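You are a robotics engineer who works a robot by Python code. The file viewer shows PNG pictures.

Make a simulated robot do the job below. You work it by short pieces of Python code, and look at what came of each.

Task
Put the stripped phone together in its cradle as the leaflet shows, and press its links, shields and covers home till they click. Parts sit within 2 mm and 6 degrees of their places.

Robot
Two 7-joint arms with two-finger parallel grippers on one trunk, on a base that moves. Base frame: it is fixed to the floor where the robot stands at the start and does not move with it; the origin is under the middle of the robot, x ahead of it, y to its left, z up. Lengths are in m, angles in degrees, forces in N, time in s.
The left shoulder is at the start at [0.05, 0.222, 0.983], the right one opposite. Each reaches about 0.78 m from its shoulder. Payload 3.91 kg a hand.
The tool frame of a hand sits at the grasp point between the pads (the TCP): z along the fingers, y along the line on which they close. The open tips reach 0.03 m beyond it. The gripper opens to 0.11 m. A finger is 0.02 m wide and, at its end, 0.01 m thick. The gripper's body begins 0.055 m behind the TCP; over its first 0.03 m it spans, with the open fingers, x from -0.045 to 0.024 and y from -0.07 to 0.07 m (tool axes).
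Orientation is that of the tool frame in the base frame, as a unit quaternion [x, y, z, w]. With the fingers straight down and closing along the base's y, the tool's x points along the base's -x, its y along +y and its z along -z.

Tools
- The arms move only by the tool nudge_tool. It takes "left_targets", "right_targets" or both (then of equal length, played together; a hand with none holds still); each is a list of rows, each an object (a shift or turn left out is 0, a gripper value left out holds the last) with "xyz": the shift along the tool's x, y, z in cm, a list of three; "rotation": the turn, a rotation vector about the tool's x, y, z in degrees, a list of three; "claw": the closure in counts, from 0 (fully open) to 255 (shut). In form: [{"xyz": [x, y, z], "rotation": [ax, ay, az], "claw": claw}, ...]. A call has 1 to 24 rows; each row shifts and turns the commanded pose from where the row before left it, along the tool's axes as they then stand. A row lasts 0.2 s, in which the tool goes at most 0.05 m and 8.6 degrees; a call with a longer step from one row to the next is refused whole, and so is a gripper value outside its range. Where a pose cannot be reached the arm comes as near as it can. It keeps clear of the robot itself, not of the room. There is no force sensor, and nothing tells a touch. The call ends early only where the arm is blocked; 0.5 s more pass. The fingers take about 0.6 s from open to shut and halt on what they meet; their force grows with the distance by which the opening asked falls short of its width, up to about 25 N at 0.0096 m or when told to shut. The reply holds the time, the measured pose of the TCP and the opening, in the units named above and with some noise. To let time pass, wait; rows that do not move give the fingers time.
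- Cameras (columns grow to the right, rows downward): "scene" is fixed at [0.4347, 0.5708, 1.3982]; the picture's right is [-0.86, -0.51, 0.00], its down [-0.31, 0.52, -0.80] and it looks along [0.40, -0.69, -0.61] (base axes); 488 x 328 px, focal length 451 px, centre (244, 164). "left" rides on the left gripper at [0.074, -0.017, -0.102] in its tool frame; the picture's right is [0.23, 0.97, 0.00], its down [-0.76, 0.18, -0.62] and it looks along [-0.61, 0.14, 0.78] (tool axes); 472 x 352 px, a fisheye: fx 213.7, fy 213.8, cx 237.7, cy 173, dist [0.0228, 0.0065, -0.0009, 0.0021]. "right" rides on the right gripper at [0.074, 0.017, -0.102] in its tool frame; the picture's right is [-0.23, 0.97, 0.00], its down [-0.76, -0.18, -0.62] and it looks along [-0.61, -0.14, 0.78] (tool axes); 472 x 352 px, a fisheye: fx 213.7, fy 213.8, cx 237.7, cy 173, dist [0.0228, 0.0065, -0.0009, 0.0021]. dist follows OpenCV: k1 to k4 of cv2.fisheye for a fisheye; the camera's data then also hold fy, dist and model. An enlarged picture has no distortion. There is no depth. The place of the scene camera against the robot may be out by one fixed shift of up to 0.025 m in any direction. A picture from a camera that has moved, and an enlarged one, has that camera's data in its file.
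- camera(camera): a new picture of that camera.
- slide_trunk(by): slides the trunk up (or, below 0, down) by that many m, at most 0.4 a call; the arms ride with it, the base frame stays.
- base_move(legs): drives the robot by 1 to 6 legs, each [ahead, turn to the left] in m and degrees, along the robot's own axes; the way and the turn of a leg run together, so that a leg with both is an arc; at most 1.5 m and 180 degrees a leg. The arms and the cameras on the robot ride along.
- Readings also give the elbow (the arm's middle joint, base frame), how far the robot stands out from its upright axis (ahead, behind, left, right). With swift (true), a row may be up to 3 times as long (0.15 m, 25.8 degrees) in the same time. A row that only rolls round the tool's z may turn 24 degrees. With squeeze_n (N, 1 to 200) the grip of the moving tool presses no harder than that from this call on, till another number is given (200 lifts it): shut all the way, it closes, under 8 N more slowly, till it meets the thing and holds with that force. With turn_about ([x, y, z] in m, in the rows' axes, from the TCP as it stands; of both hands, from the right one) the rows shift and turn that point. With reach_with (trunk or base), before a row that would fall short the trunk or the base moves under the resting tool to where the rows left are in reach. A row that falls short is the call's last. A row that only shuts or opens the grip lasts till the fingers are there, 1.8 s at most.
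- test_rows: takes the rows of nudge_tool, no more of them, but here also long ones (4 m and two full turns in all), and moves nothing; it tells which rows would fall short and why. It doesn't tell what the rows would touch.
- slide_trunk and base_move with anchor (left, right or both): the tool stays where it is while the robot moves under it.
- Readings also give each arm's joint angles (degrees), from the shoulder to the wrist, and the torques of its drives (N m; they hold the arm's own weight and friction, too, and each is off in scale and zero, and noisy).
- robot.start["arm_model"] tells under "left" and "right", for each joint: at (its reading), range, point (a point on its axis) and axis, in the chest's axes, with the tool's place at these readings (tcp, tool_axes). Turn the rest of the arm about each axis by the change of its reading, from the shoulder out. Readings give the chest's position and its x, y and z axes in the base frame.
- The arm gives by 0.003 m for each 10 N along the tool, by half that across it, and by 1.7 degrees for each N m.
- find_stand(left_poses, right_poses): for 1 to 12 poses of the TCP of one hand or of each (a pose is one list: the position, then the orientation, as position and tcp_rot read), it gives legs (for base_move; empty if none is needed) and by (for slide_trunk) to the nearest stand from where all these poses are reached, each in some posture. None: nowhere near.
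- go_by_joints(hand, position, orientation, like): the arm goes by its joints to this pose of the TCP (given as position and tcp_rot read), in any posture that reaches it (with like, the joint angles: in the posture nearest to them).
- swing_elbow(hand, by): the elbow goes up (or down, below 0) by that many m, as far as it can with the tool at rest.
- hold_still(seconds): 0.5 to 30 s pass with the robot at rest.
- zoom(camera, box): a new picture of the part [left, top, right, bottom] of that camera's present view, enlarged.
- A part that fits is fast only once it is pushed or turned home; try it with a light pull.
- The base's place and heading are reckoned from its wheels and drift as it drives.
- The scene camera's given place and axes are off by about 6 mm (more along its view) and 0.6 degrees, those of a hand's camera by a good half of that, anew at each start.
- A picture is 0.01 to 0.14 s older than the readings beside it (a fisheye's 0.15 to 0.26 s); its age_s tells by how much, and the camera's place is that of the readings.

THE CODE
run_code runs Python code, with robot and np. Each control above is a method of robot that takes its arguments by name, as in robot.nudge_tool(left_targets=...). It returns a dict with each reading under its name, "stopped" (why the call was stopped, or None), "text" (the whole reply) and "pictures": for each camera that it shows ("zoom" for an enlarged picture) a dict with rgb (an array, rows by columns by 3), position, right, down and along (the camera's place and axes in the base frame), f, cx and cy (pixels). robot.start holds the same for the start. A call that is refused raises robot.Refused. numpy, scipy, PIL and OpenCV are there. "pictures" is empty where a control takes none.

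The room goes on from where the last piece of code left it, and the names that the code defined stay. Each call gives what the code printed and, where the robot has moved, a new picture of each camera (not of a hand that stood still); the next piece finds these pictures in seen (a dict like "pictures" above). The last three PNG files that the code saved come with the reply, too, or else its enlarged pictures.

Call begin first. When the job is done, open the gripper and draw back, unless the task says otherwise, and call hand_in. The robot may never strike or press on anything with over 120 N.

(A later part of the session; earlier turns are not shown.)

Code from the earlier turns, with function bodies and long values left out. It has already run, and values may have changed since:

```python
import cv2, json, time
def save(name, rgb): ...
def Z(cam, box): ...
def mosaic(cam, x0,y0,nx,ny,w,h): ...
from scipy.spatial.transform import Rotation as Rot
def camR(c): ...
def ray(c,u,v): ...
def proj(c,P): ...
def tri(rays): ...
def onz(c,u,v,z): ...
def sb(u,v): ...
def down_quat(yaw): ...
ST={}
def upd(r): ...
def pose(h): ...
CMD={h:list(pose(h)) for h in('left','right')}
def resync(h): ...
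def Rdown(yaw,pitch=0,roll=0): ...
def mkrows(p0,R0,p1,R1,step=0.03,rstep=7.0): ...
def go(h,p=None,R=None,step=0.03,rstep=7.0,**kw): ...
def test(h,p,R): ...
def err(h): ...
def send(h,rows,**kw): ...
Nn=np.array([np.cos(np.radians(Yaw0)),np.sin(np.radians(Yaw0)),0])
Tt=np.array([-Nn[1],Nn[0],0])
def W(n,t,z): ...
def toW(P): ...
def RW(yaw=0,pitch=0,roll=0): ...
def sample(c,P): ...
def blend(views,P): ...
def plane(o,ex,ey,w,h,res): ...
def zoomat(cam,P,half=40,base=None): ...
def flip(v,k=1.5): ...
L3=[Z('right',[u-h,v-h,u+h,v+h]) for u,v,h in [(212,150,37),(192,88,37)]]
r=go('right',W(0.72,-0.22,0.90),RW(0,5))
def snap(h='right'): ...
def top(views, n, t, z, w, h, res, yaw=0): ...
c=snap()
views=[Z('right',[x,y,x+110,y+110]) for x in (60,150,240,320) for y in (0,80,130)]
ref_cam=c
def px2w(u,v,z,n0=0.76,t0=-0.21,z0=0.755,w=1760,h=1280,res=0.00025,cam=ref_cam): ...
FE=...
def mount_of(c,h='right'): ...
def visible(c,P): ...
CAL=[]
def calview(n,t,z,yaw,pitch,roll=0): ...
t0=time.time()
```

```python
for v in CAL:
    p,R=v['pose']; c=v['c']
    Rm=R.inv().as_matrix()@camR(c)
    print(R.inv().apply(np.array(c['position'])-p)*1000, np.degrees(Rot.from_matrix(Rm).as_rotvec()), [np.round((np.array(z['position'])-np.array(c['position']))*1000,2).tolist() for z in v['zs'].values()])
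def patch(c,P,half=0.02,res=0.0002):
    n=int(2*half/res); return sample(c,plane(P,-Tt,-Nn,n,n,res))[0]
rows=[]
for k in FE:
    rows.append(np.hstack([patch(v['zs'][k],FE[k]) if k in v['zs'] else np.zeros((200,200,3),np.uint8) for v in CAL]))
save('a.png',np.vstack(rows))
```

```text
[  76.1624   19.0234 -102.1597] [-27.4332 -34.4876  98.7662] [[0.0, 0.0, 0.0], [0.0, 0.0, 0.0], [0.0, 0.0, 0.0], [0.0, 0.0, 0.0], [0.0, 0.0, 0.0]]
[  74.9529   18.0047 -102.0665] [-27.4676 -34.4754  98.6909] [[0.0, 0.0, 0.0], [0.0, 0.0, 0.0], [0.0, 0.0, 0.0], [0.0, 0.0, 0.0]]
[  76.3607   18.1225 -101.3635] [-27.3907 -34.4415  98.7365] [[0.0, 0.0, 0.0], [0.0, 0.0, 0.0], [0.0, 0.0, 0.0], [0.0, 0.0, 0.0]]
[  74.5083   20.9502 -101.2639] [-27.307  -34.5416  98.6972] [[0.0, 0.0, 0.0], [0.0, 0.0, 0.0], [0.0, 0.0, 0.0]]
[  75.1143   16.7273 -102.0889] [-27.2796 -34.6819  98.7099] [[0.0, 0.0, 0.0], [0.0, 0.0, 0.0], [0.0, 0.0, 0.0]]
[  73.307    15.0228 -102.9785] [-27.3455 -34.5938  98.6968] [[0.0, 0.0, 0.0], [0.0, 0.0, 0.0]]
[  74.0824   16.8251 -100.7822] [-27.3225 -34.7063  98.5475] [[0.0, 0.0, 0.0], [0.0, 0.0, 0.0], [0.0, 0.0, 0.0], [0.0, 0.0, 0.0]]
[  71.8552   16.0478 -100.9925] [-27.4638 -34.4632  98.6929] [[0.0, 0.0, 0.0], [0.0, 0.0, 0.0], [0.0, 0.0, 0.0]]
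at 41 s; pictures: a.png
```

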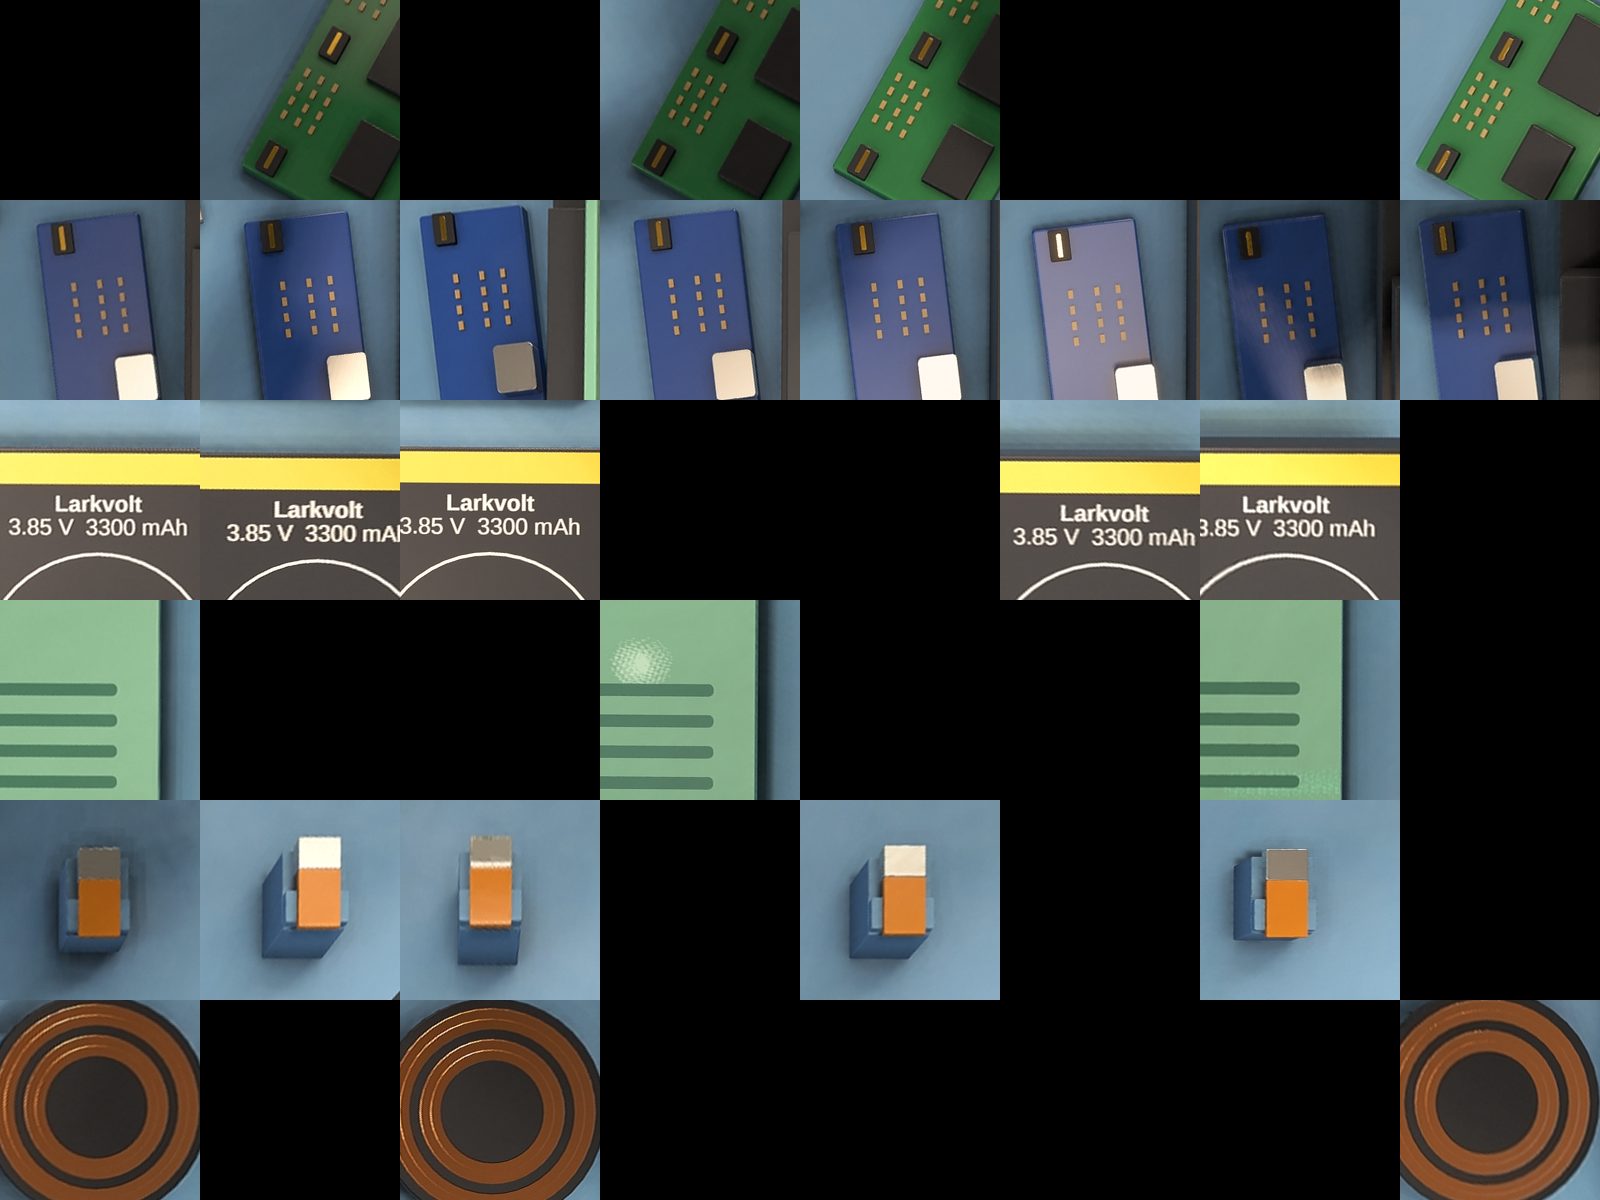

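```python
from scipy.optimize import least_squares
def fimg(img,k):
    f=img.astype(np.float32)
    if k in('gb','bb','link','coil'): g=f[...,0]-(f[...,2] if k!='gb' else f[...,1])
    else: g=f.mean(2)
    return g-cv2.GaussianBlur(g,(0,0),12)
def match(img,tpl):
    r=cv2.matchTemplate(img,tpl,cv2.TM_CCOEFF_NORMED); _,m,_,(x,y)=cv2.minMaxLoc(r)
    dx=dy=0
    if 0<x<r.shape[1]-1 and 0<y<r.shape[0]-1:
        dx=(r[y,x-1]-r[y,x+1])/(2*(r[y,x-1]-2*r[y,x]+r[y,x+1])); dy=(r[y-1,x]-r[y+1,x])/(2*(r[y-1,x]-2*r[y,x]+r[y+1,x]))
    return x+dx-(r.shape[1]-1)/2,y+dy-(r.shape[0]-1)/2,m
TH={'gb':40,'bb':40,'txt':55,'groove':50,'link':40,'coil':70}
def matches(CAL,FE,fix=lambda c,v:c):
    obs=[]
    for k in FE:
        vs=[(i,v) for i,v in enumerate(CAL) if k in v['zs']]
        ref=fimg(patch(fix(vs[0][1]['zs'][k],vs[0][1]),FE[k]),k); h=TH[k]
        tpl=ref[100-h:100+h,100-h:100+h]
        for i,v in vs:
            cz=fix(v['zs'][k],v)
            dx,dy,m=match(fimg(patch(cz,FE[k]),k),tpl)
            P=FE[k]-Tt*dx*0.0002-Nn*dy*0.0002
            obs.append((i,k,proj(cz,P)[0],m))
    return obs
obs=matches(CAL,FE)
print([(i,k,round(m,2)) for i,k,_,m in obs])
keys=list(FE)
M0=Rot.from_rotvec(np.radians([-27.4,-34.5,98.7])); m0=np.array([0.074,0.017,-0.102])
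def cam_with(cz,pos,Rm):
    d=dict(cz); d['position']=pos; d['right'],d['down'],d['along']=Rm[:,0],Rm[:,1],Rm[:,2]; return d
def fixA(x): return lambda cz,v=None: cam_with(cz,np.array(cz['position'])+camR(cz)@x[:3],camR(cz)@Rot.from_rotvec(x[3:6]).as_matrix())
def fixB(x): return lambda cz,v: cam_with(cz,v['pose'][0]+v['pose'][1].apply(m0+x[:3]),(v['pose'][1]*M0*Rot.from_rotvec(x[3:6])).as_matrix())
def BA(obs,fx,CAL):
    def res(x):
        f=fx(x[:6]); out=[]
        for i,k,uv,m in obs:
            cz=f(CAL[i]['zs'][k],CAL[i]); P=x[6+3*keys.index(k):9+3*keys.index(k)]
            d=np.linalg.norm(P-cz['position'])
            out+=list((proj(cz,P)[0]-uv)/cz['f']*d*1000)
        return np.array(out)
    s=least_squares(res,np.r_[np.zeros(6),np.concatenate([FE[k] for k in keys])],loss='soft_l1',f_scale=0.3,x_scale=0.001)
    return s.x,res(s.x).reshape(-1,2)
for nm,fx in (('cam',fixA),('tcp',fixB)):
    x,r_=BA(obs,fx,CAL); print(nm,x[:3]*1000,np.degrees(x[3:6]),'rms mm',np.sqrt((r_**2).mean()))
    print(toW(x[6:].reshape(-1,3)))
    print(sorted([(i,k,np.round(e,2).tolist()) for (i,k,_,_),e in zip(obs,r_)]))
```

```text
[(1, 'gb', 1.0), (3, 'gb', 0.97), (4, 'gb', 0.98), (7, 'gb', 0.97), (0, 'bb', 1.0), (1, 'bb', 0.97), (2, 'bb', 0.98), (3, 'bb', 0.97), (4, 'bb', 0.98), (5, 'bb', 0.97), (6, 'bb', 0.98), (7, 'bb', 0.98), (0, 'txt', 1.0), (1, 'txt', 0.93), (2, 'txt', 0.96), (5, 'txt', 0.9), (6, 'txt', 0.95), (0, 'groove', 1.0), (3, 'groove', 0.96), (6, 'groove', 0.99), (0, 'link', 1.0), (1, 'link', 0.97), (2, 'link', 0.97), (4, 'link', 0.99), (6, 'link', 0.98), (0, 'coil', 1.0), (2, 'coil', 0.97), (7, 'coil', 0.98)]
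cam [0.5661 1.8094 5.6428] [0.6519 0.0359 0.4136] rms mm 0.5503025553148722
[[ 0.8196 -0.128   0.7603]
 [ 0.7479 -0.1451  0.7598]
 [ 0.6978 -0.3002  0.7683]
 [ 0.6904 -0.0807  0.7635]
 [ 0.8677 -0.2574  0.7628]
 [ 0.6595 -0.3836  0.7647]]
[(0, 'bb', [-0.05, 0.11]), (0, 'coil', [-0.12, -0.19]), (0, 'groove', [0.46, 0.22]), (0, 'link', [-0.11, 0.17]), (0, 'txt', [-0.12, -0.08]), (1, 'bb', [0.11, 0.1]), (1, 'gb', [0.2, 0.14]), (1, 'link', [0.58, -0.37]), (1, 'txt', [0.65, 0.01]), (2, 'bb', [0.26, 0.05]), (2, 'coil', [-0.02, 0.19]), (2, 'link', [0.03, 0.15]), (2, 'txt', [-0.01, 0.02]), (3, 'bb', [-1.25, -0.27]), (3, 'gb', [-0.96, 0.26]), (3, 'groove', [-1.12, -0.39]), (4, 'bb', [-0.15, -0.36]), (4, 'gb', [-0.31, -0.46]), (4, 'link', [0.11, -0.58]), (5, 'bb', [0.04, -0.53]), (5, 'txt', [-0.42, -0.07]), (6, 'bb', [1.02, 1.42]), (6, 'groove', [-0.26, 0.16]), (6, 'link', [0.32, 0.75]), (6, 'txt', [1.12, 2.23]), (7, 'bb', [-0.08, -0.12]), (7, 'coil', [-0.16, -0.13]), (7, 'gb', [0.01, 0.02])]
tcp [-5.3754 -0.3029  6.5474] [ 0.5285  0.4421 -0.3301] rms mm 0.6122789470885047
[[ 0.8199 -0.1282  0.7589]
 [ 0.7492 -0.1461  0.7578]
 [ 0.7017 -0.3015  0.7657]
 [ 0.6922 -0.0848  0.7646]
 [ 0.8691 -0.2559  0.7625]
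 [ 0.665  -0.3843  0.764 ]]
[(0, 'bb', [0.91, 0.1]), (0, 'coil', [-0.73, -0.87]), (0, 'groove', [0.91, 1.15]), (0, 'link', [0.15, 0.12]), (0, 'txt', [0.26, -0.19]), (1, 'bb', [0.01, 0.15]), (1, 'gb', [0.03, 0.19]), (1, 'link', [-0.07, -0.05]), (1, 'txt', [0.92, 0.16]), (2, 'bb', [0.08, 0.01]), (2, 'coil', [0.05, 0.47]), (2, 'link', [0.01, 0.04]), (2, 'txt', [-0.24, -0.15]), (3, 'bb', [0.6, -1.1]), (3, 'gb', [0.73, -0.76]), (3, 'groove', [0.18, -0.35]), (4, 'bb', [-0.8, 0.12]), (4, 'gb', [-1.32, 0.18]), (4, 'link', [-1.08, 0.34]), (5, 'bb', [-1.0, 0.77]), (5, 'txt', [-1.13, 1.02]), (6, 'bb', [0.78, -0.27]), (6, 'groove', [0.64, 0.04]), (6, 'link', [-0.19, -0.21]), (6, 'txt', [1.27, 0.14]), (7, 'bb', [-0.74, -1.02]), (7, 'coil', [-0.38, -0.36]), (7, 'gb', [-0.4, -0.1])]
at 41 s; pictures: none, as the robot has not moved
```

```python
xA,_=BA(obs,fixA,CAL)
for i,k in enumerate(keys): FE[k]=xA[6+3*i:9+3*i].copy()
go('right',W(0.76,-0.19,0.87),RW(-90,0))
go('right',W(0.76,-0.15,0.83),RW(0,0))
EXP=[]
def rec(tag):
    upd(robot.hold_still(seconds=0.5)); c=snap(); z=zoomat('right',FE['bb'],36,c)
    EXP.append(dict(tag=tag,c=c,zs={'bb':z},pose=pose('right'),cmd=[CMD['right'][0].copy(),CMD['right'][1]],q=ST['right_joint angles'],chest=ST['chest position'],el=ST['right_elbow']))
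rec('0');rec('0b')
for d in [(0.002,0,0),(0.002,0,0),(-0.002,0,0),(-0.002,0,0),(0,0.002,0),(0,0.002,0),(0,-0.002,0),(0,-0.002,0),(0,0,0.01),(0,0,-0.01),(0.02,0,0),(-0.02,0,0),(0,0.02,0),(0,-0.02,0)]:
    go('right',CMD['right'][0]+W(*d)); rec(str(d))
def show_exp(EXP):
    f=fixA(xA); tpl=fimg(patch(f(EXP[0]['zs']['bb']),FE['bb']),'bb')[60:140,60:140]
    for e in EXP:
        dx,dy,m=match(fimg(patch(f(e['zs']['bb']),FE['bb']),'bb'),tpl)
        app=np.array([-dy*0.2,-dx*0.2,0])   # apparent shift of the mark (n,t) mm; true cam = given - app
        p,R=e['pose']; c0=e['cmd'][0]+e['cmd'][1].apply(m0)
        print('%-18s'%e['tag'],'read-cmd',np.round(toW(p-e['cmd'][0])*1000,2),'cam-cmd',np.round(toW(np.array(e['c']['position'])-c0)*1000,2),'app',np.round(app[:2],2),e['chest'],e['q'])
show_exp(EXP)
```

```text
0                  read-cmd [ 1.53 -1.08 -0.1 ] cam-cmd [ 0.09  0.98 -0.4 ] app [-0.  0.] [0.3188, 0.0761, 1.0818] [101.0, 37.6, -116.3, 103.8, -85.9, 69.0, -115.9]
0b                 read-cmd [ 1.51 -1.18 -0.1 ] cam-cmd [ 0.09  0.98 -0.4 ] app [ 0.02 -0.  ] [0.3188, 0.0761, 1.0818] [101.1, 37.6, -116.4, 103.8, -85.9, 69.0, -115.9]
(0.002, 0, 0)      read-cmd [ 0.09 -2.65 -0.  ] cam-cmd [-0.02 -0.17 -0.4 ] app [-0.35 -0.6 ] [0.3188, 0.0761, 1.0818] [100.9, 37.4, -116.3, 103.2, -85.8, 69.0, -116.3]
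(0.002, 0, 0)      read-cmd [ 0.78 -0.8  -1.4 ] cam-cmd [-0.15 -0.5   0.5 ] app [ 0.14 -1.6 ] [0.3188, 0.0761, 1.0818] [100.8, 37.2, -116.2, 102.7, -85.7, 69.1, -116.5]
(-0.002, 0, 0)     read-cmd [ 1.05 -2.97  0.4 ] cam-cmd [-1.04 -0.56 -0.6 ] app [-1.8  -0.98] [0.3188, 0.0761, 1.0818] [101.0, 37.4, -116.2, 103.2, -85.8, 69.1, -116.3]
(-0.002, 0, 0)     read-cmd [ 1.45 -1.88  0.5 ] cam-cmd [-0.48 -1.46  0.6 ] app [-0.36 -2.19] [0.3188, 0.0761, 1.0818] [101.0, 37.6, -116.2, 103.8, -85.9, 69.1, -115.9]
(0, 0.002, 0)      read-cmd [ 1.22 -1.78  0.3 ] cam-cmd [-1.02 -0.05 -0.1 ] app [-0.75 -0.83] [0.3188, 0.0761, 1.0818] [101.0, 37.3, -116.2, 103.8, -85.9, 69.1, -115.6]
(0, 0.002, 0)      read-cmd [ 0.36 -0.81  0.9 ] cam-cmd [-1.45  0.11  1.  ] app [-1.56 -0.92] [0.3188, 0.0761, 1.0818] [101.0, 37.0, -116.0, 103.6, -85.8, 69.2, -115.4]
(0, -0.002, 0)     read-cmd [ 0.68 -1.45  0.2 ] cam-cmd [-1.17 -0.22  1.6 ] app [-0.81 -1.11] [0.3188, 0.0761, 1.0818] [101.0, 37.3, -116.0, 103.7, -85.9, 69.2, -115.6]
(0, -0.002, 0)     read-cmd [ 2.21 -1.24 -0.9 ] cam-cmd [ 0.17  0.45 -0.9 ] app [-0.78 -0.35] [0.3188, 0.0761, 1.0818] [100.9, 37.5, -116.1, 103.6, -86.0, 69.1, -115.9]
(0, 0, 0.01)       read-cmd [ 1.38 -0.43 -0.5 ] cam-cmd [-1.5   1.24 -0.1 ] app [-1.98 -0.95] [0.3188, 0.0761, 1.0818] [101.9, 37.7, -115.4, 104.0, -85.0, 70.2, -116.0]
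(0, 0, -0.01)      read-cmd [ 2.04  0.24 -0.2 ] cam-cmd [-0.3   1.07 -1.3 ] app [-1.32 -0.99] [0.3188, 0.0761, 1.0818] [100.7, 37.4, -115.9, 103.6, -86.1, 69.3, -115.8]
(0.02, 0, 0)       read-cmd [ 1.75 -0.62 -0.1 ] cam-cmd [0.13 0.66 0.1 ] app [-0.05 -0.86] [0.3188, 0.0761, 1.0818] [99.7, 35.7, -115.0, 98.4, -84.8, 69.8, -119.3]
(-0.02, 0, 0)      read-cmd [ 1.93 -0.25 -0.3 ] cam-cmd [-0.78  0.77 -0.  ] app [-1.95 -1.35] [0.3165, 0.0752, 1.0821] [101.4, 37.1, -116.7, 103.4, -85.5, 68.7, -115.9]
(0, 0.02, 0)       read-cmd [ 0.48 -0.31  0.7 ] cam-cmd [-0.69  1.17  1.2 ] app [-0.82 -1.9 ] [0.3165, 0.0752, 1.0821] [100.8, 33.9, -115.7, 102.6, -85.3, 69.0, -113.5]
(0, -0.02, 0)      read-cmd [ 1.81  1.01 -0.  ] cam-cmd [0.03 1.2  0.1 ] app [-0.59 -1.02] [0.3165, 0.0752, 1.0821] [101.1, 37.3, -116.2, 103.6, -85.8, 69.1, -115.8]
at 62 s; pictures: scene, right, 229_zoom.png, 233_zoom.png, 237_zoom.png
```

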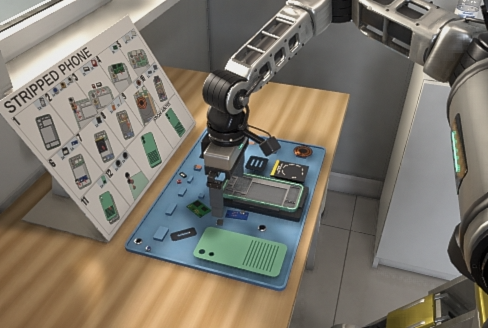

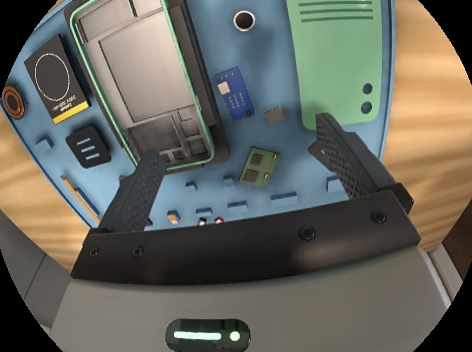

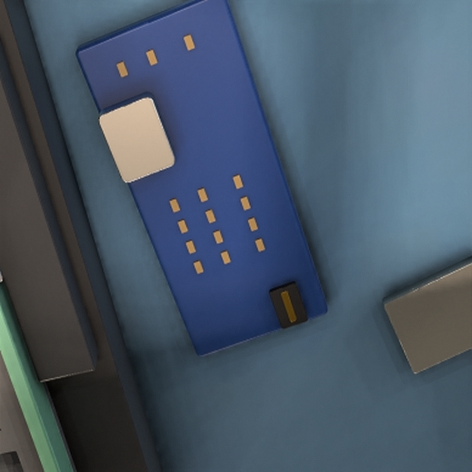

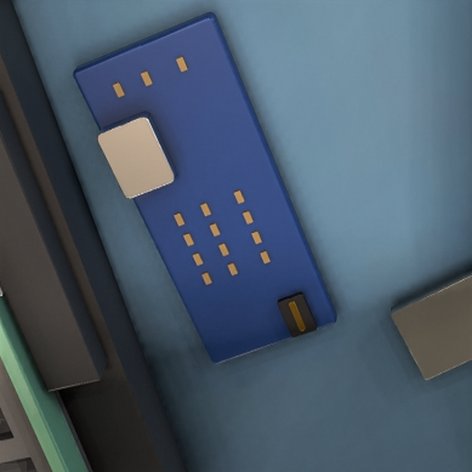

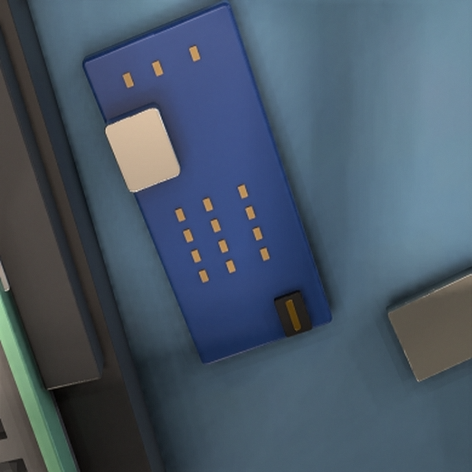

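```python
cp=[(0.78,-0.21,0.92,0,15),(0.78,-0.16,0.85,0,0),(0.74,-0.26,0.85,0,0),(0.78,-0.17,0.86,30,0),(0.76,-0.20,0.87,-45,0),(0.76,-0.20,0.87,-90,0),(0.76,-0.18,0.87,-135,0),(0.74,-0.20,0.87,-180,0)]
for v,q in zip(CAL,cp): v['cmd']=[W(*q[:3]),RW(*q[3:])]
def fixC(x): return lambda cz,v: cam_with(cz,v['cmd'][0]+v['cmd'][1].apply(m0+x[:3]),(v['cmd'][1]*M0*Rot.from_rotvec(x[3:6])).as_matrix())
ALL=CAL+EXP
obs=matches(ALL,FE,lambda c,v:fixA(xA)(c))
xC,r_=BA(obs,fixC,ALL); print(xC[:3]*1000,np.degrees(xC[3:6]),'rms mm',np.sqrt((r_**2).mean()))
print(toW(xC[6:].reshape(-1,3)))
for a in sorted([(i,k,np.round(e,2).tolist()) for (i,k,_,_),e in zip(obs,r_)]): print(a)
```

```text
[-4.5452  0.2867  2.7551] [0.4686 0.1161 0.2501] rms mm 0.6194074980180674
[[ 0.8203 -0.1273  0.7616]
 [ 0.7488 -0.1446  0.7597]
 [ 0.7    -0.2989  0.7686]
 [ 0.6911 -0.0811  0.7653]
 [ 0.8687 -0.2559  0.7644]
 [ 0.6619 -0.3826  0.7655]]
(0, 'bb', [-0.05, -0.66])
(0, 'coil', [0.2, 0.13])
(0, 'groove', [-0.24, -1.26])
(0, 'link', [0.33, 0.27])
(0, 'txt', [0.98, 0.11])
(1, 'bb', [-0.28, -1.56])
(1, 'gb', [-0.31, -0.52])
(1, 'link', [-0.14, -0.96])
(1, 'txt', [-0.08, -1.48])
(2, 'bb', [0.17, -0.24])
(2, 'coil', [-2.55, 0.09])
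(2, 'link', [-0.25, 0.78])
(2, 'txt', [-0.13, 0.25])
(3, 'bb', [0.08, 0.51])
(3, 'gb', [0.3, 1.23])
(3, 'groove', [-0.2, 0.3])
(4, 'bb', [-0.06, -0.6])
(4, 'gb', [-0.11, 0.04])
(4, 'link', [0.31, -0.42])
(5, 'bb', [0.24, 0.12])
(5, 'txt', [0.47, -0.25])
(6, 'bb', [0.59, 0.18])
(6, 'groove', [-0.22, -0.04])
(6, 'link', [0.03, 0.2])
(6, 'txt', [0.09, 0.63])
(7, 'bb', [0.05, -0.39])
(7, 'coil', [-0.19, 0.05])
(7, 'gb', [-0.05, -0.07])
(8, 'bb', [-0.34, -0.2])
(9, 'bb', [-0.38, -0.23])
(10, 'bb', [-0.66, 0.16])
(11, 'bb', [0.0, -0.3])
(12, 'bb', [-0.51, 0.49])
(13, 'bb', [-0.25, 0.07])
(14, 'bb', [-0.51, -0.39])
(15, 'bb', [-0.09, 0.28])
(16, 'bb', [-0.09, 0.09])
(17, 'bb', [0.1, 0.36])
(18, 'bb', [1.14, -0.01])
(19, 'bb', [1.1, 0.0])
(20, 'bb', [0.84, 0.04])
(21, 'bb', [1.34, 0.71])
(22, 'bb', [1.9, -0.22])
(23, 'bb', [1.29, 0.22])
at 62 s; pictures: none, as the robot has not moved
```

```python
for v in ALL:
    Rc=Rot.from_matrix(camR(v['c'])); Rn=v['cmd'][1]*M0
    e=np.degrees((Rc*Rn.inv()).as_rotvec()); e2=np.degrees((v['pose'][1]*v['cmd'][1].inv()).as_rotvec())
    print(v.get('tag',''),np.round(toW(e),3),np.round(toW(e2),2))
def fixD(x): return lambda cz,v: cam_with(cz,v['cmd'][0]+camR(cz)@M0.inv().apply(m0+x[:3]),camR(cz)@Rot.from_rotvec(x[3:6]).as_matrix())
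xD,r_=BA(obs,fixD,ALL); print(xD[:3]*1000,np.degrees(xD[3:6]),'rms mm',np.sqrt((r_**2).mean()))
print(toW(xD[6:].reshape(-1,3)))
print(sorted([(i,k,np.round(e,2).tolist()) for (i,k,_,_),e in zip(obs,r_)]))
```

```text
[-0.142 -0.414  0.048] [-0.17 -0.4   0.11]
 [-0.053  0.095 -0.119] [-0.1   0.13 -0.14]
 [-0.059  0.167 -0.158] [-0.1   0.13 -0.14]
 [-0.034 -0.344  0.05 ] [ 0.05 -0.34  0.07]
 [ 0.012 -0.105 -0.129] [ 0.14 -0.21 -0.05]
 [-0.123 -0.146  0.041] [-0.11 -0.23  0.07]
 [-0.194 -0.005 -0.193] [-0.3  -0.2  -0.26]
 [-0.193 -0.192 -0.118] [-0.14 -0.21 -0.14]
0 [-0.042 -0.193 -0.301] [-0.13 -0.1  -0.14]
0b [-0.04  -0.193 -0.334] [-0.13 -0.1  -0.14]
(0.002, 0, 0) [ 0.004 -0.193 -0.279] [-0.01 -0.11 -0.14]
(0.002, 0, 0) [ 0.008 -0.204 -0.209] [-0.01 -0.11 -0.14]
(-0.002, 0, 0) [ 0.03  -0.185 -0.309] [-0.01 -0.11 -0.14]
(-0.002, 0, 0) [ 0.027 -0.228 -0.182] [-0.01 -0.11 -0.14]
(0, 0.002, 0) [-0.037 -0.207 -0.217] [-0.01 -0.11 -0.14]
(0, 0.002, 0) [ 0.025 -0.205 -0.319] [-0.01 -0.11 -0.14]
(0, -0.002, 0) [ 0.084 -0.222 -0.278] [-0.01 -0.11 -0.14]
(0, -0.002, 0) [ 0.098 -0.171 -0.304] [-0.01 -0.11 -0.14]
(0, 0, 0.01) [ 0.016 -0.194 -0.378] [-0.01 -0.11 -0.14]
(0, 0, -0.01) [ 0.012 -0.162 -0.337] [-0.01 -0.11 -0.14]
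(0.02, 0, 0) [ 0.052 -0.244 -0.262] [-0.01 -0.11 -0.14]
(-0.02, 0, 0) [ 0.027 -0.192 -0.297] [-0.01 -0.11 -0.14]
(0, 0.02, 0) [-0.006 -0.197 -0.227] [-0.03 -0.23 -0.26]
(0, -0.02, 0) [-0.004 -0.201 -0.212] [-0.03 -0.23 -0.26]
[-4.7466 -0.3152  7.8484] [0.5715 0.1675 0.4104] rms mm 0.5511588793251978
[[ 0.8211 -0.1276  0.7555]
 [ 0.7491 -0.1448  0.7542]
 [ 0.6996 -0.2991  0.7633]
 [ 0.6917 -0.0811  0.7596]
 [ 0.8684 -0.2567  0.7594]
 [ 0.6612 -0.3827  0.7602]]
[(0, 'bb', [0.29, -0.09]), (0, 'coil', [0.05, -0.08]), (0, 'groove', [0.09, -0.16]), (0, 'link', [0.24, 0.19]), (0, 'txt', [1.1, 0.08]), (1, 'bb', [-0.21, -1.05]), (1, 'gb', [-0.13, -0.17]), (1, 'link', [-0.39, -0.23]), (1, 'txt', [0.04, -1.0]), (2, 'bb', [0.06, -0.23]), (2, 'coil', [-2.22, 0.49]), (2, 'link', [-0.12, 1.35]), (2, 'txt', [-0.15, 0.24]), (3, 'bb', [0.24, 0.1]), (3, 'gb', [0.22, 0.81]), (3, 'groove', [-0.18, 0.06]), (4, 'bb', [-0.19, -0.37]), (4, 'gb', [-0.26, -0.01]), (4, 'link', [-0.01, -0.19]), (5, 'bb', [0.42, 0.08]), (5, 'txt', [0.03, -0.02]), (6, 'bb', [0.68, -0.05]), (6, 'groove', [0.02, 0.01]), (6, 'link', [-0.1, -0.03]), (6, 'txt', [0.36, 0.29]), (7, 'bb', [0.1, -0.0]), (7, 'coil', [-0.92, -0.09]), (7, 'gb', [-0.04, -0.08]), (8, 'bb', [-0.28, -0.22]), (9, 'bb', [-0.32, -0.25]), (10, 'bb', [-0.68, 0.15]), (11, 'bb', [-0.01, -0.3]), (12, 'bb', [-0.57, 0.51]), (13, 'bb', [-0.27, 0.05]), (14, 'bb', [-0.44, -0.41]), (15, 'bb', [-0.12, 0.3]), (16, 'bb', [-0.19, 0.09]), (17, 'bb', [-0.04, 0.41]), (18, 'bb', [1.06, -0.04]), (19, 'bb', [1.08, 0.03]), (20, 'bb', [0.63, 0.07]), (21, 'bb', [1.29, 0.72]), (22, 'bb', [2.0, -0.1]), (23, 'bb', [1.33, 0.21])]
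at 62 s; pictures: none, as the robot has not moved
```

```python
def BA2(obs,V,keys,FE,sig=0.05,x0=np.zeros(6)):
    nk=len(keys);nv=len(V)
    def unpack(x): return x[:6],x[6:6+3*nk].reshape(-1,3),x[6+3*nk:].reshape(-1,6)
    def cams(x):
        m,P,d=unpack(x); out=[]
        for v,dd in zip(V,d):
            Rg=camR(v['c']); 
            R=Rot.from_rotvec(dd[3:]).as_matrix()@Rg
            out.append((np.array(v['c']['position'])+Rg@m[:3]+dd[:3],R@Rot.from_rotvec(m[3:]).as_matrix()))
        return out
    rays=[]
    for i,k,uv,_ in obs:
        cz=V[i]['zs'][k]; d=np.array([(uv[0]-cz['cx'])/cz['f'],(uv[1]-cz['cy'])/cz['f'],1]); rays.append(d/np.linalg.norm(d))
    def res(x,full=True):
        m,P,d=unpack(x); C=cams(x); out=[]
        for (i,k,uv,_),dr in zip(obs,rays):
            o,R=C[i]; out.append(np.cross(P[keys.index(k)]-o,R@dr)*1000)
        out=np.array(out)
        if not full: return out
        pri=[]
        for v,dd in zip(V,d):
            Rg=camR(v['c']); tc=v['pose'][0]+Rg@M0.inv().apply(m0)-np.array(v['c']['position'])
            pri+=list(dd[:3]/0.0007)+list((dd[:3]-tc+TCPOFF)/0.0007)+list(np.degrees(dd[3:])/0.04)
        return np.r_[out.ravel()/sig,pri]
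    s=least_squares(res,np.r_[x0,np.concatenate([FE[k] for k in keys]),np.zeros(6*nv)],x_scale=0.001)
    J=s.jac; cov=np.linalg.inv(J.T@J)
    return unpack(s.x),res(s.x,False),cams(s.x),np.sqrt(np.diag(cov))
TCPOFF=np.mean([v['pose'][0]+camR(v['c'])@M0.inv().apply(m0)-np.array(v['c']['position']) for v in CAL],0); print(toW(TCPOFF)*1000)
o8=[o for o in obs if o[0]<8]
(m,P,d),r_,C,sd=BA2(o8,CAL,keys,FE)
print(m[:3]*1000,np.degrees(m[3:]),'sd',sd[:3]*1000,np.degrees(sd[3:6])); print(toW(P)); print(toW(d[:,:3])*1000); print(np.degrees(d[:,3:]))
print('rms',np.sqrt((r_**2).sum(1).mean()), np.round(np.linalg.norm(r_,axis=1),2))
```

```text
[ 1.7206 -1.0051  0.1955]
[ 1.1829 -1.2962  6.6654] [0.1079 0.1294 0.033 ] sd [0.3367 1.4014 1.9367] [0.0409 0.1409 0.1926]
[[ 0.8196 -0.1272  0.7579]
 [ 0.7478 -0.1449  0.7577]
 [ 0.6987 -0.3002  0.7663]
 [ 0.6903 -0.0819  0.7632]
 [ 0.8676 -0.2562  0.7631]
 [ 0.6608 -0.384   0.7623]]
[[ 0.1939  0.0115 -0.075 ]
 [ 0.0775 -0.031  -0.4513]
 [ 0.4674 -0.1568  0.3771]
 [ 0.0723 -1.2058  0.267 ]
 [-0.5678  0.4359 -0.0573]
 [-0.321   0.8622 -1.0148]
 [-0.4531 -0.4303  0.9867]
 [ 0.5306  0.5143 -0.0324]]
[[-0.012   0.0278 -0.049 ]
 [ 0.0186  0.0186  0.0207]
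 [ 0.017  -0.0269  0.0507]
 [-0.0047 -0.0017  0.0054]
 [-0.0263 -0.0085  0.0361]
 [ 0.0032  0.0091 -0.0412]
 [-0.0229 -0.0084 -0.029 ]
 [ 0.0312 -0.0085  0.0059]]
rms 0.028107401373239364 [0.03 0.01 0.05 0.01 0.05 0.03 0.02 0.02 0.02 0.02 0.03 0.02 0.05 0.01 0.03 0.02 0.02 0.01 0.01 0.01 0.04 0.03 0.02 0.04 0.01 0.04 0.03 0.01]
at 62 s; pictures: none, as the robot has not moved
```

```python
XM=m.copy()
for i,k in enumerate(keys): FE[k]=P[i].copy()
def guess(c,tcp=None):
    Rg=camR(c); o=np.array(c['position'])
    if tcp is not None: o=0.5*(o+tcp+Rg@M0.inv().apply(m0)-TCPOFF)
    return o+Rg@XM[:3], Rg@Rot.from_rotvec(XM[3:]).as_matrix()
def infov(c,P,m=8):
    u,v=proj(c,P)[0]
    return m<u<472-m and m<v<215 and np.hypot(u-237,v-173)<225
def shoot(pts,half=36,still=True):
    if still: upd(robot.hold_still(seconds=0.5))
    c=snap(); o,R=guess(c,pose('right')[0]); cg=cam_with(c,o,R); zs={}
    for k,P in (pts.items() if isinstance(pts,dict) else enumerate(pts)):
        if infov(cg,P): zs[k]=zoomat('right',P,half,cg)
    return dict(c=c,zs=zs,pose=pose('right'),cmd=[CMD['right'][0].copy(),CMD['right'][1]],o=o,R=R,width=ST['right_width'])
def zv(v): return [cam_with(z,v['o'],v['R']) for z in v['zs'].values()]
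def fv(v): return cam_with(v['c'],v['o'],v['R'])
PH={'p%d%d'%(i,j):W(n,t,0.772) for i,n in enumerate((0.775,0.735,0.695,0.655)) for j,t in enumerate((-0.187,-0.228))}
SV=[]
def survey(n,t,z,yaw,pitch,pts):
    tx=test('right',W(n,t,z),RW(yaw,pitch))
    if 'every row' not in tx: print('skip',n,t,z,yaw,pitch,tx[:200]); return
    go('right',W(n,t,z),RW(yaw,pitch))
    cg=cam_with(snap(),*guess(snap()))
    d=dict(pts); d.update({k:P for k,P in FE.items() if visible(cg,P)})
    v=shoot(d); SV.append(v); print((n,t,z,yaw,pitch),list(v['zs'])); return v
v=survey(0.73,-0.21,0.87,0,28,PH)
save('a.png',top(zv(v),0.715,-0.208,0.774,1000,1700,0.0001))
```

```text
(0.73, -0.21, 0.87, 0, 28) ['p00', 'p01', 'p10', 'p11', 'p20', 'p21', 'p30', 'p31', 'groove', 'coil']
at 64 s; pictures: scene, right, a.png
```

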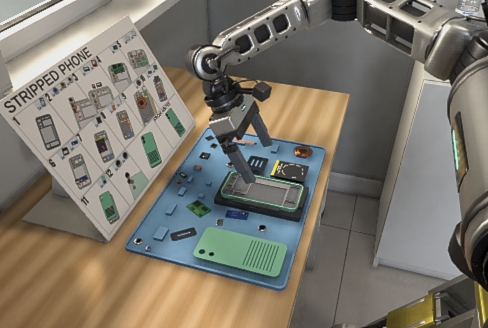

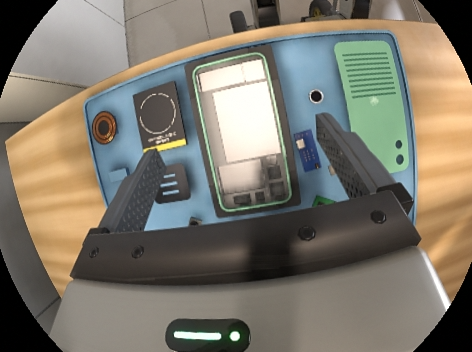

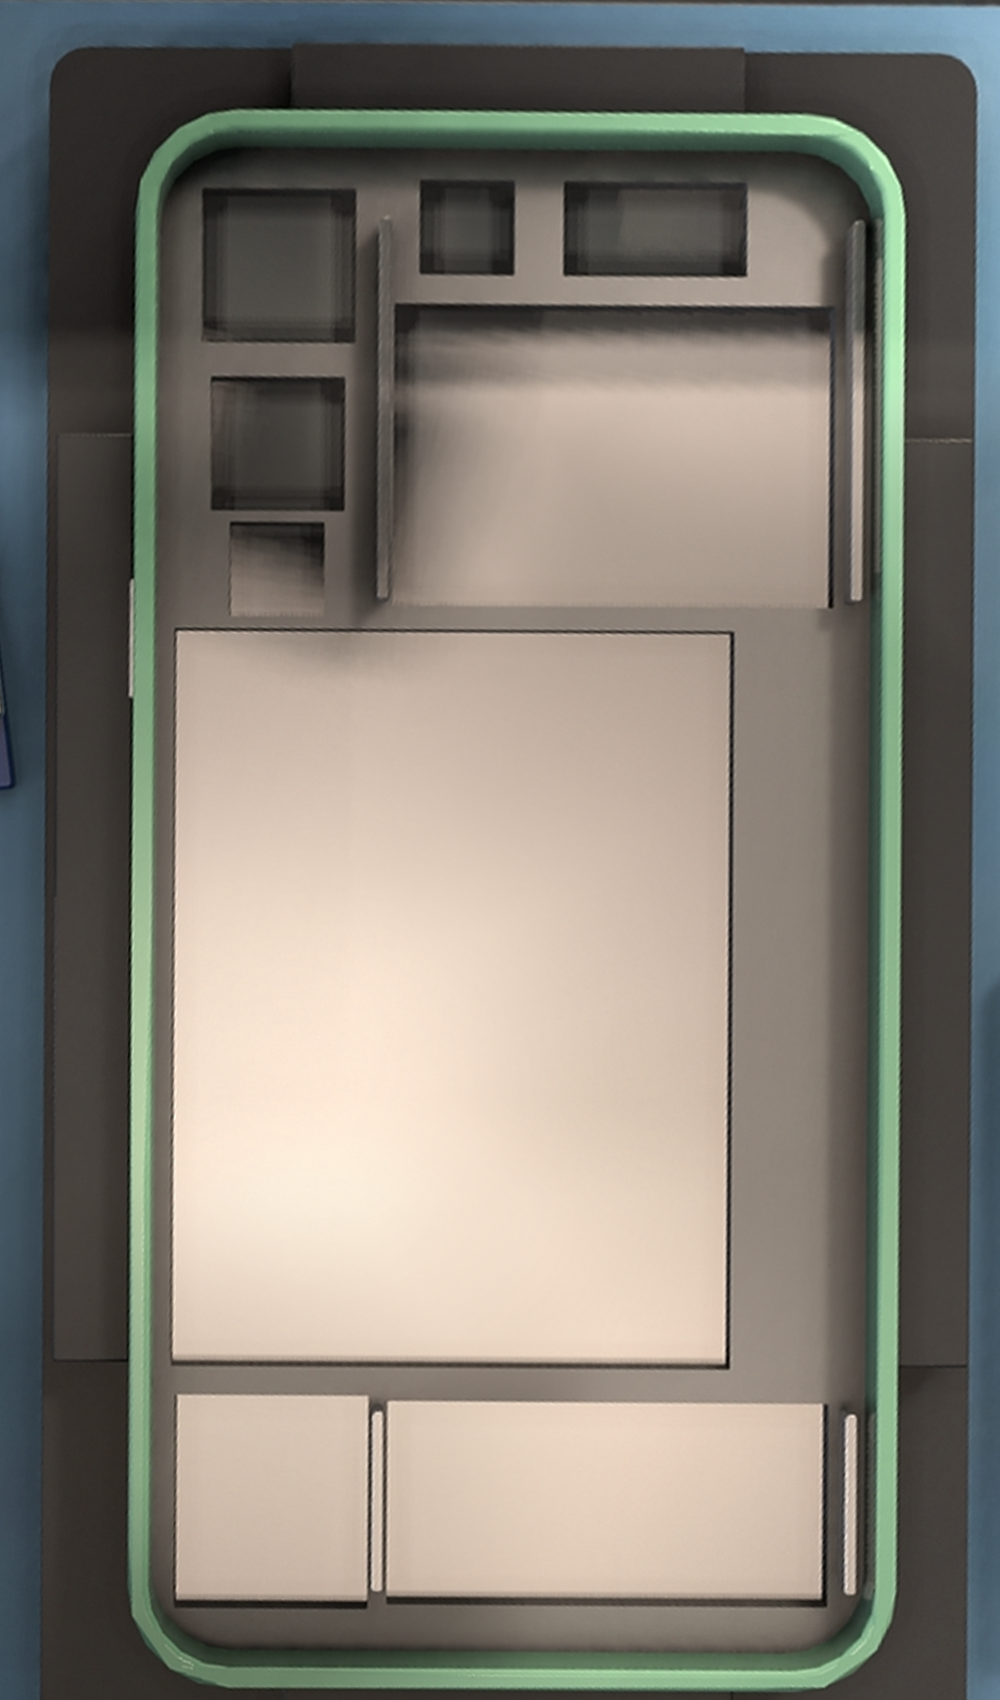

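```python
PHt={k:p for k,p in PH.items() if k[1] in '01'}; PHb={k:p for k,p in PH.items() if k[1] in '23'}
survey(0.745,-0.205,0.83,0,0,PH)
survey(0.68,-0.205,0.84,0,0,PH)
survey(0.745,-0.225,0.84,-90,0,PH)
survey(0.68,-0.225,0.84,-90,0,PH)
survey(0.72,-0.20,0.84,-180,0,PH)
survey(0.66,-0.20,0.84,-180,0,PH)
survey(0.745,-0.19,0.84,-270,0,PH)
survey(0.68,-0.19,0.84,-270,0,PH)
print(ST['right_joint angles'])
save('a.png',np.hstack([top(zv(v),0.715,-0.208,0.774,450,850,0.0002) for v in SV[1:5]]))
save('b.png',np.hstack([top(zv(v),0.715,-0.208,0.774,450,850,0.0002) for v in SV[5:]]))
```

```text
(0.745, -0.205, 0.83, 0, 0) ['p00', 'p01', 'p10', 'p11', 'p20', 'p21', 'p31', 'txt', 'groove', 'coil']
(0.68, -0.205, 0.84, 0, 0) ['p00', 'p01', 'p10', 'p11', 'p20', 'p21', 'p30', 'p31', 'groove', 'coil']
(0.745, -0.225, 0.84, -90, 0) ['p00', 'p01', 'p10', 'p11', 'p20', 'p21', 'p30', 'p31', 'txt', 'link']
(0.68, -0.225, 0.84, -90, 0) ['p00', 'p01', 'p10', 'p11', 'p20', 'p21', 'p30', 'p31', 'txt', 'link']
(0.72, -0.2, 0.84, -180, 0) ['p00', 'p01', 'p10', 'p11', 'p20', 'p21', 'p30', 'p31', 'gb', 'bb', 'coil']
(0.66, -0.2, 0.84, -180, 0) ['p10', 'p11', 'p20', 'p21', 'p30', 'p31', 'bb', 'txt', 'groove', 'coil']
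(0.745, -0.19, 0.84, -270, 0) ['p00', 'p01', 'p10', 'p11', 'p20', 'p21', 'p30', 'p31', 'gb', 'bb', 'groove', 'link']
(0.68, -0.19, 0.84, -270, 0) ['p00', 'p01', 'p10', 'p11', 'p20', 'p21', 'p30', 'p31', 'bb', 'groove', 'link']
[105.4, 51.9, -119.0, 124.9, -91.9, 71.1, 161.4]
at 82 s; pictures: scene, right, a.png, b.png
```

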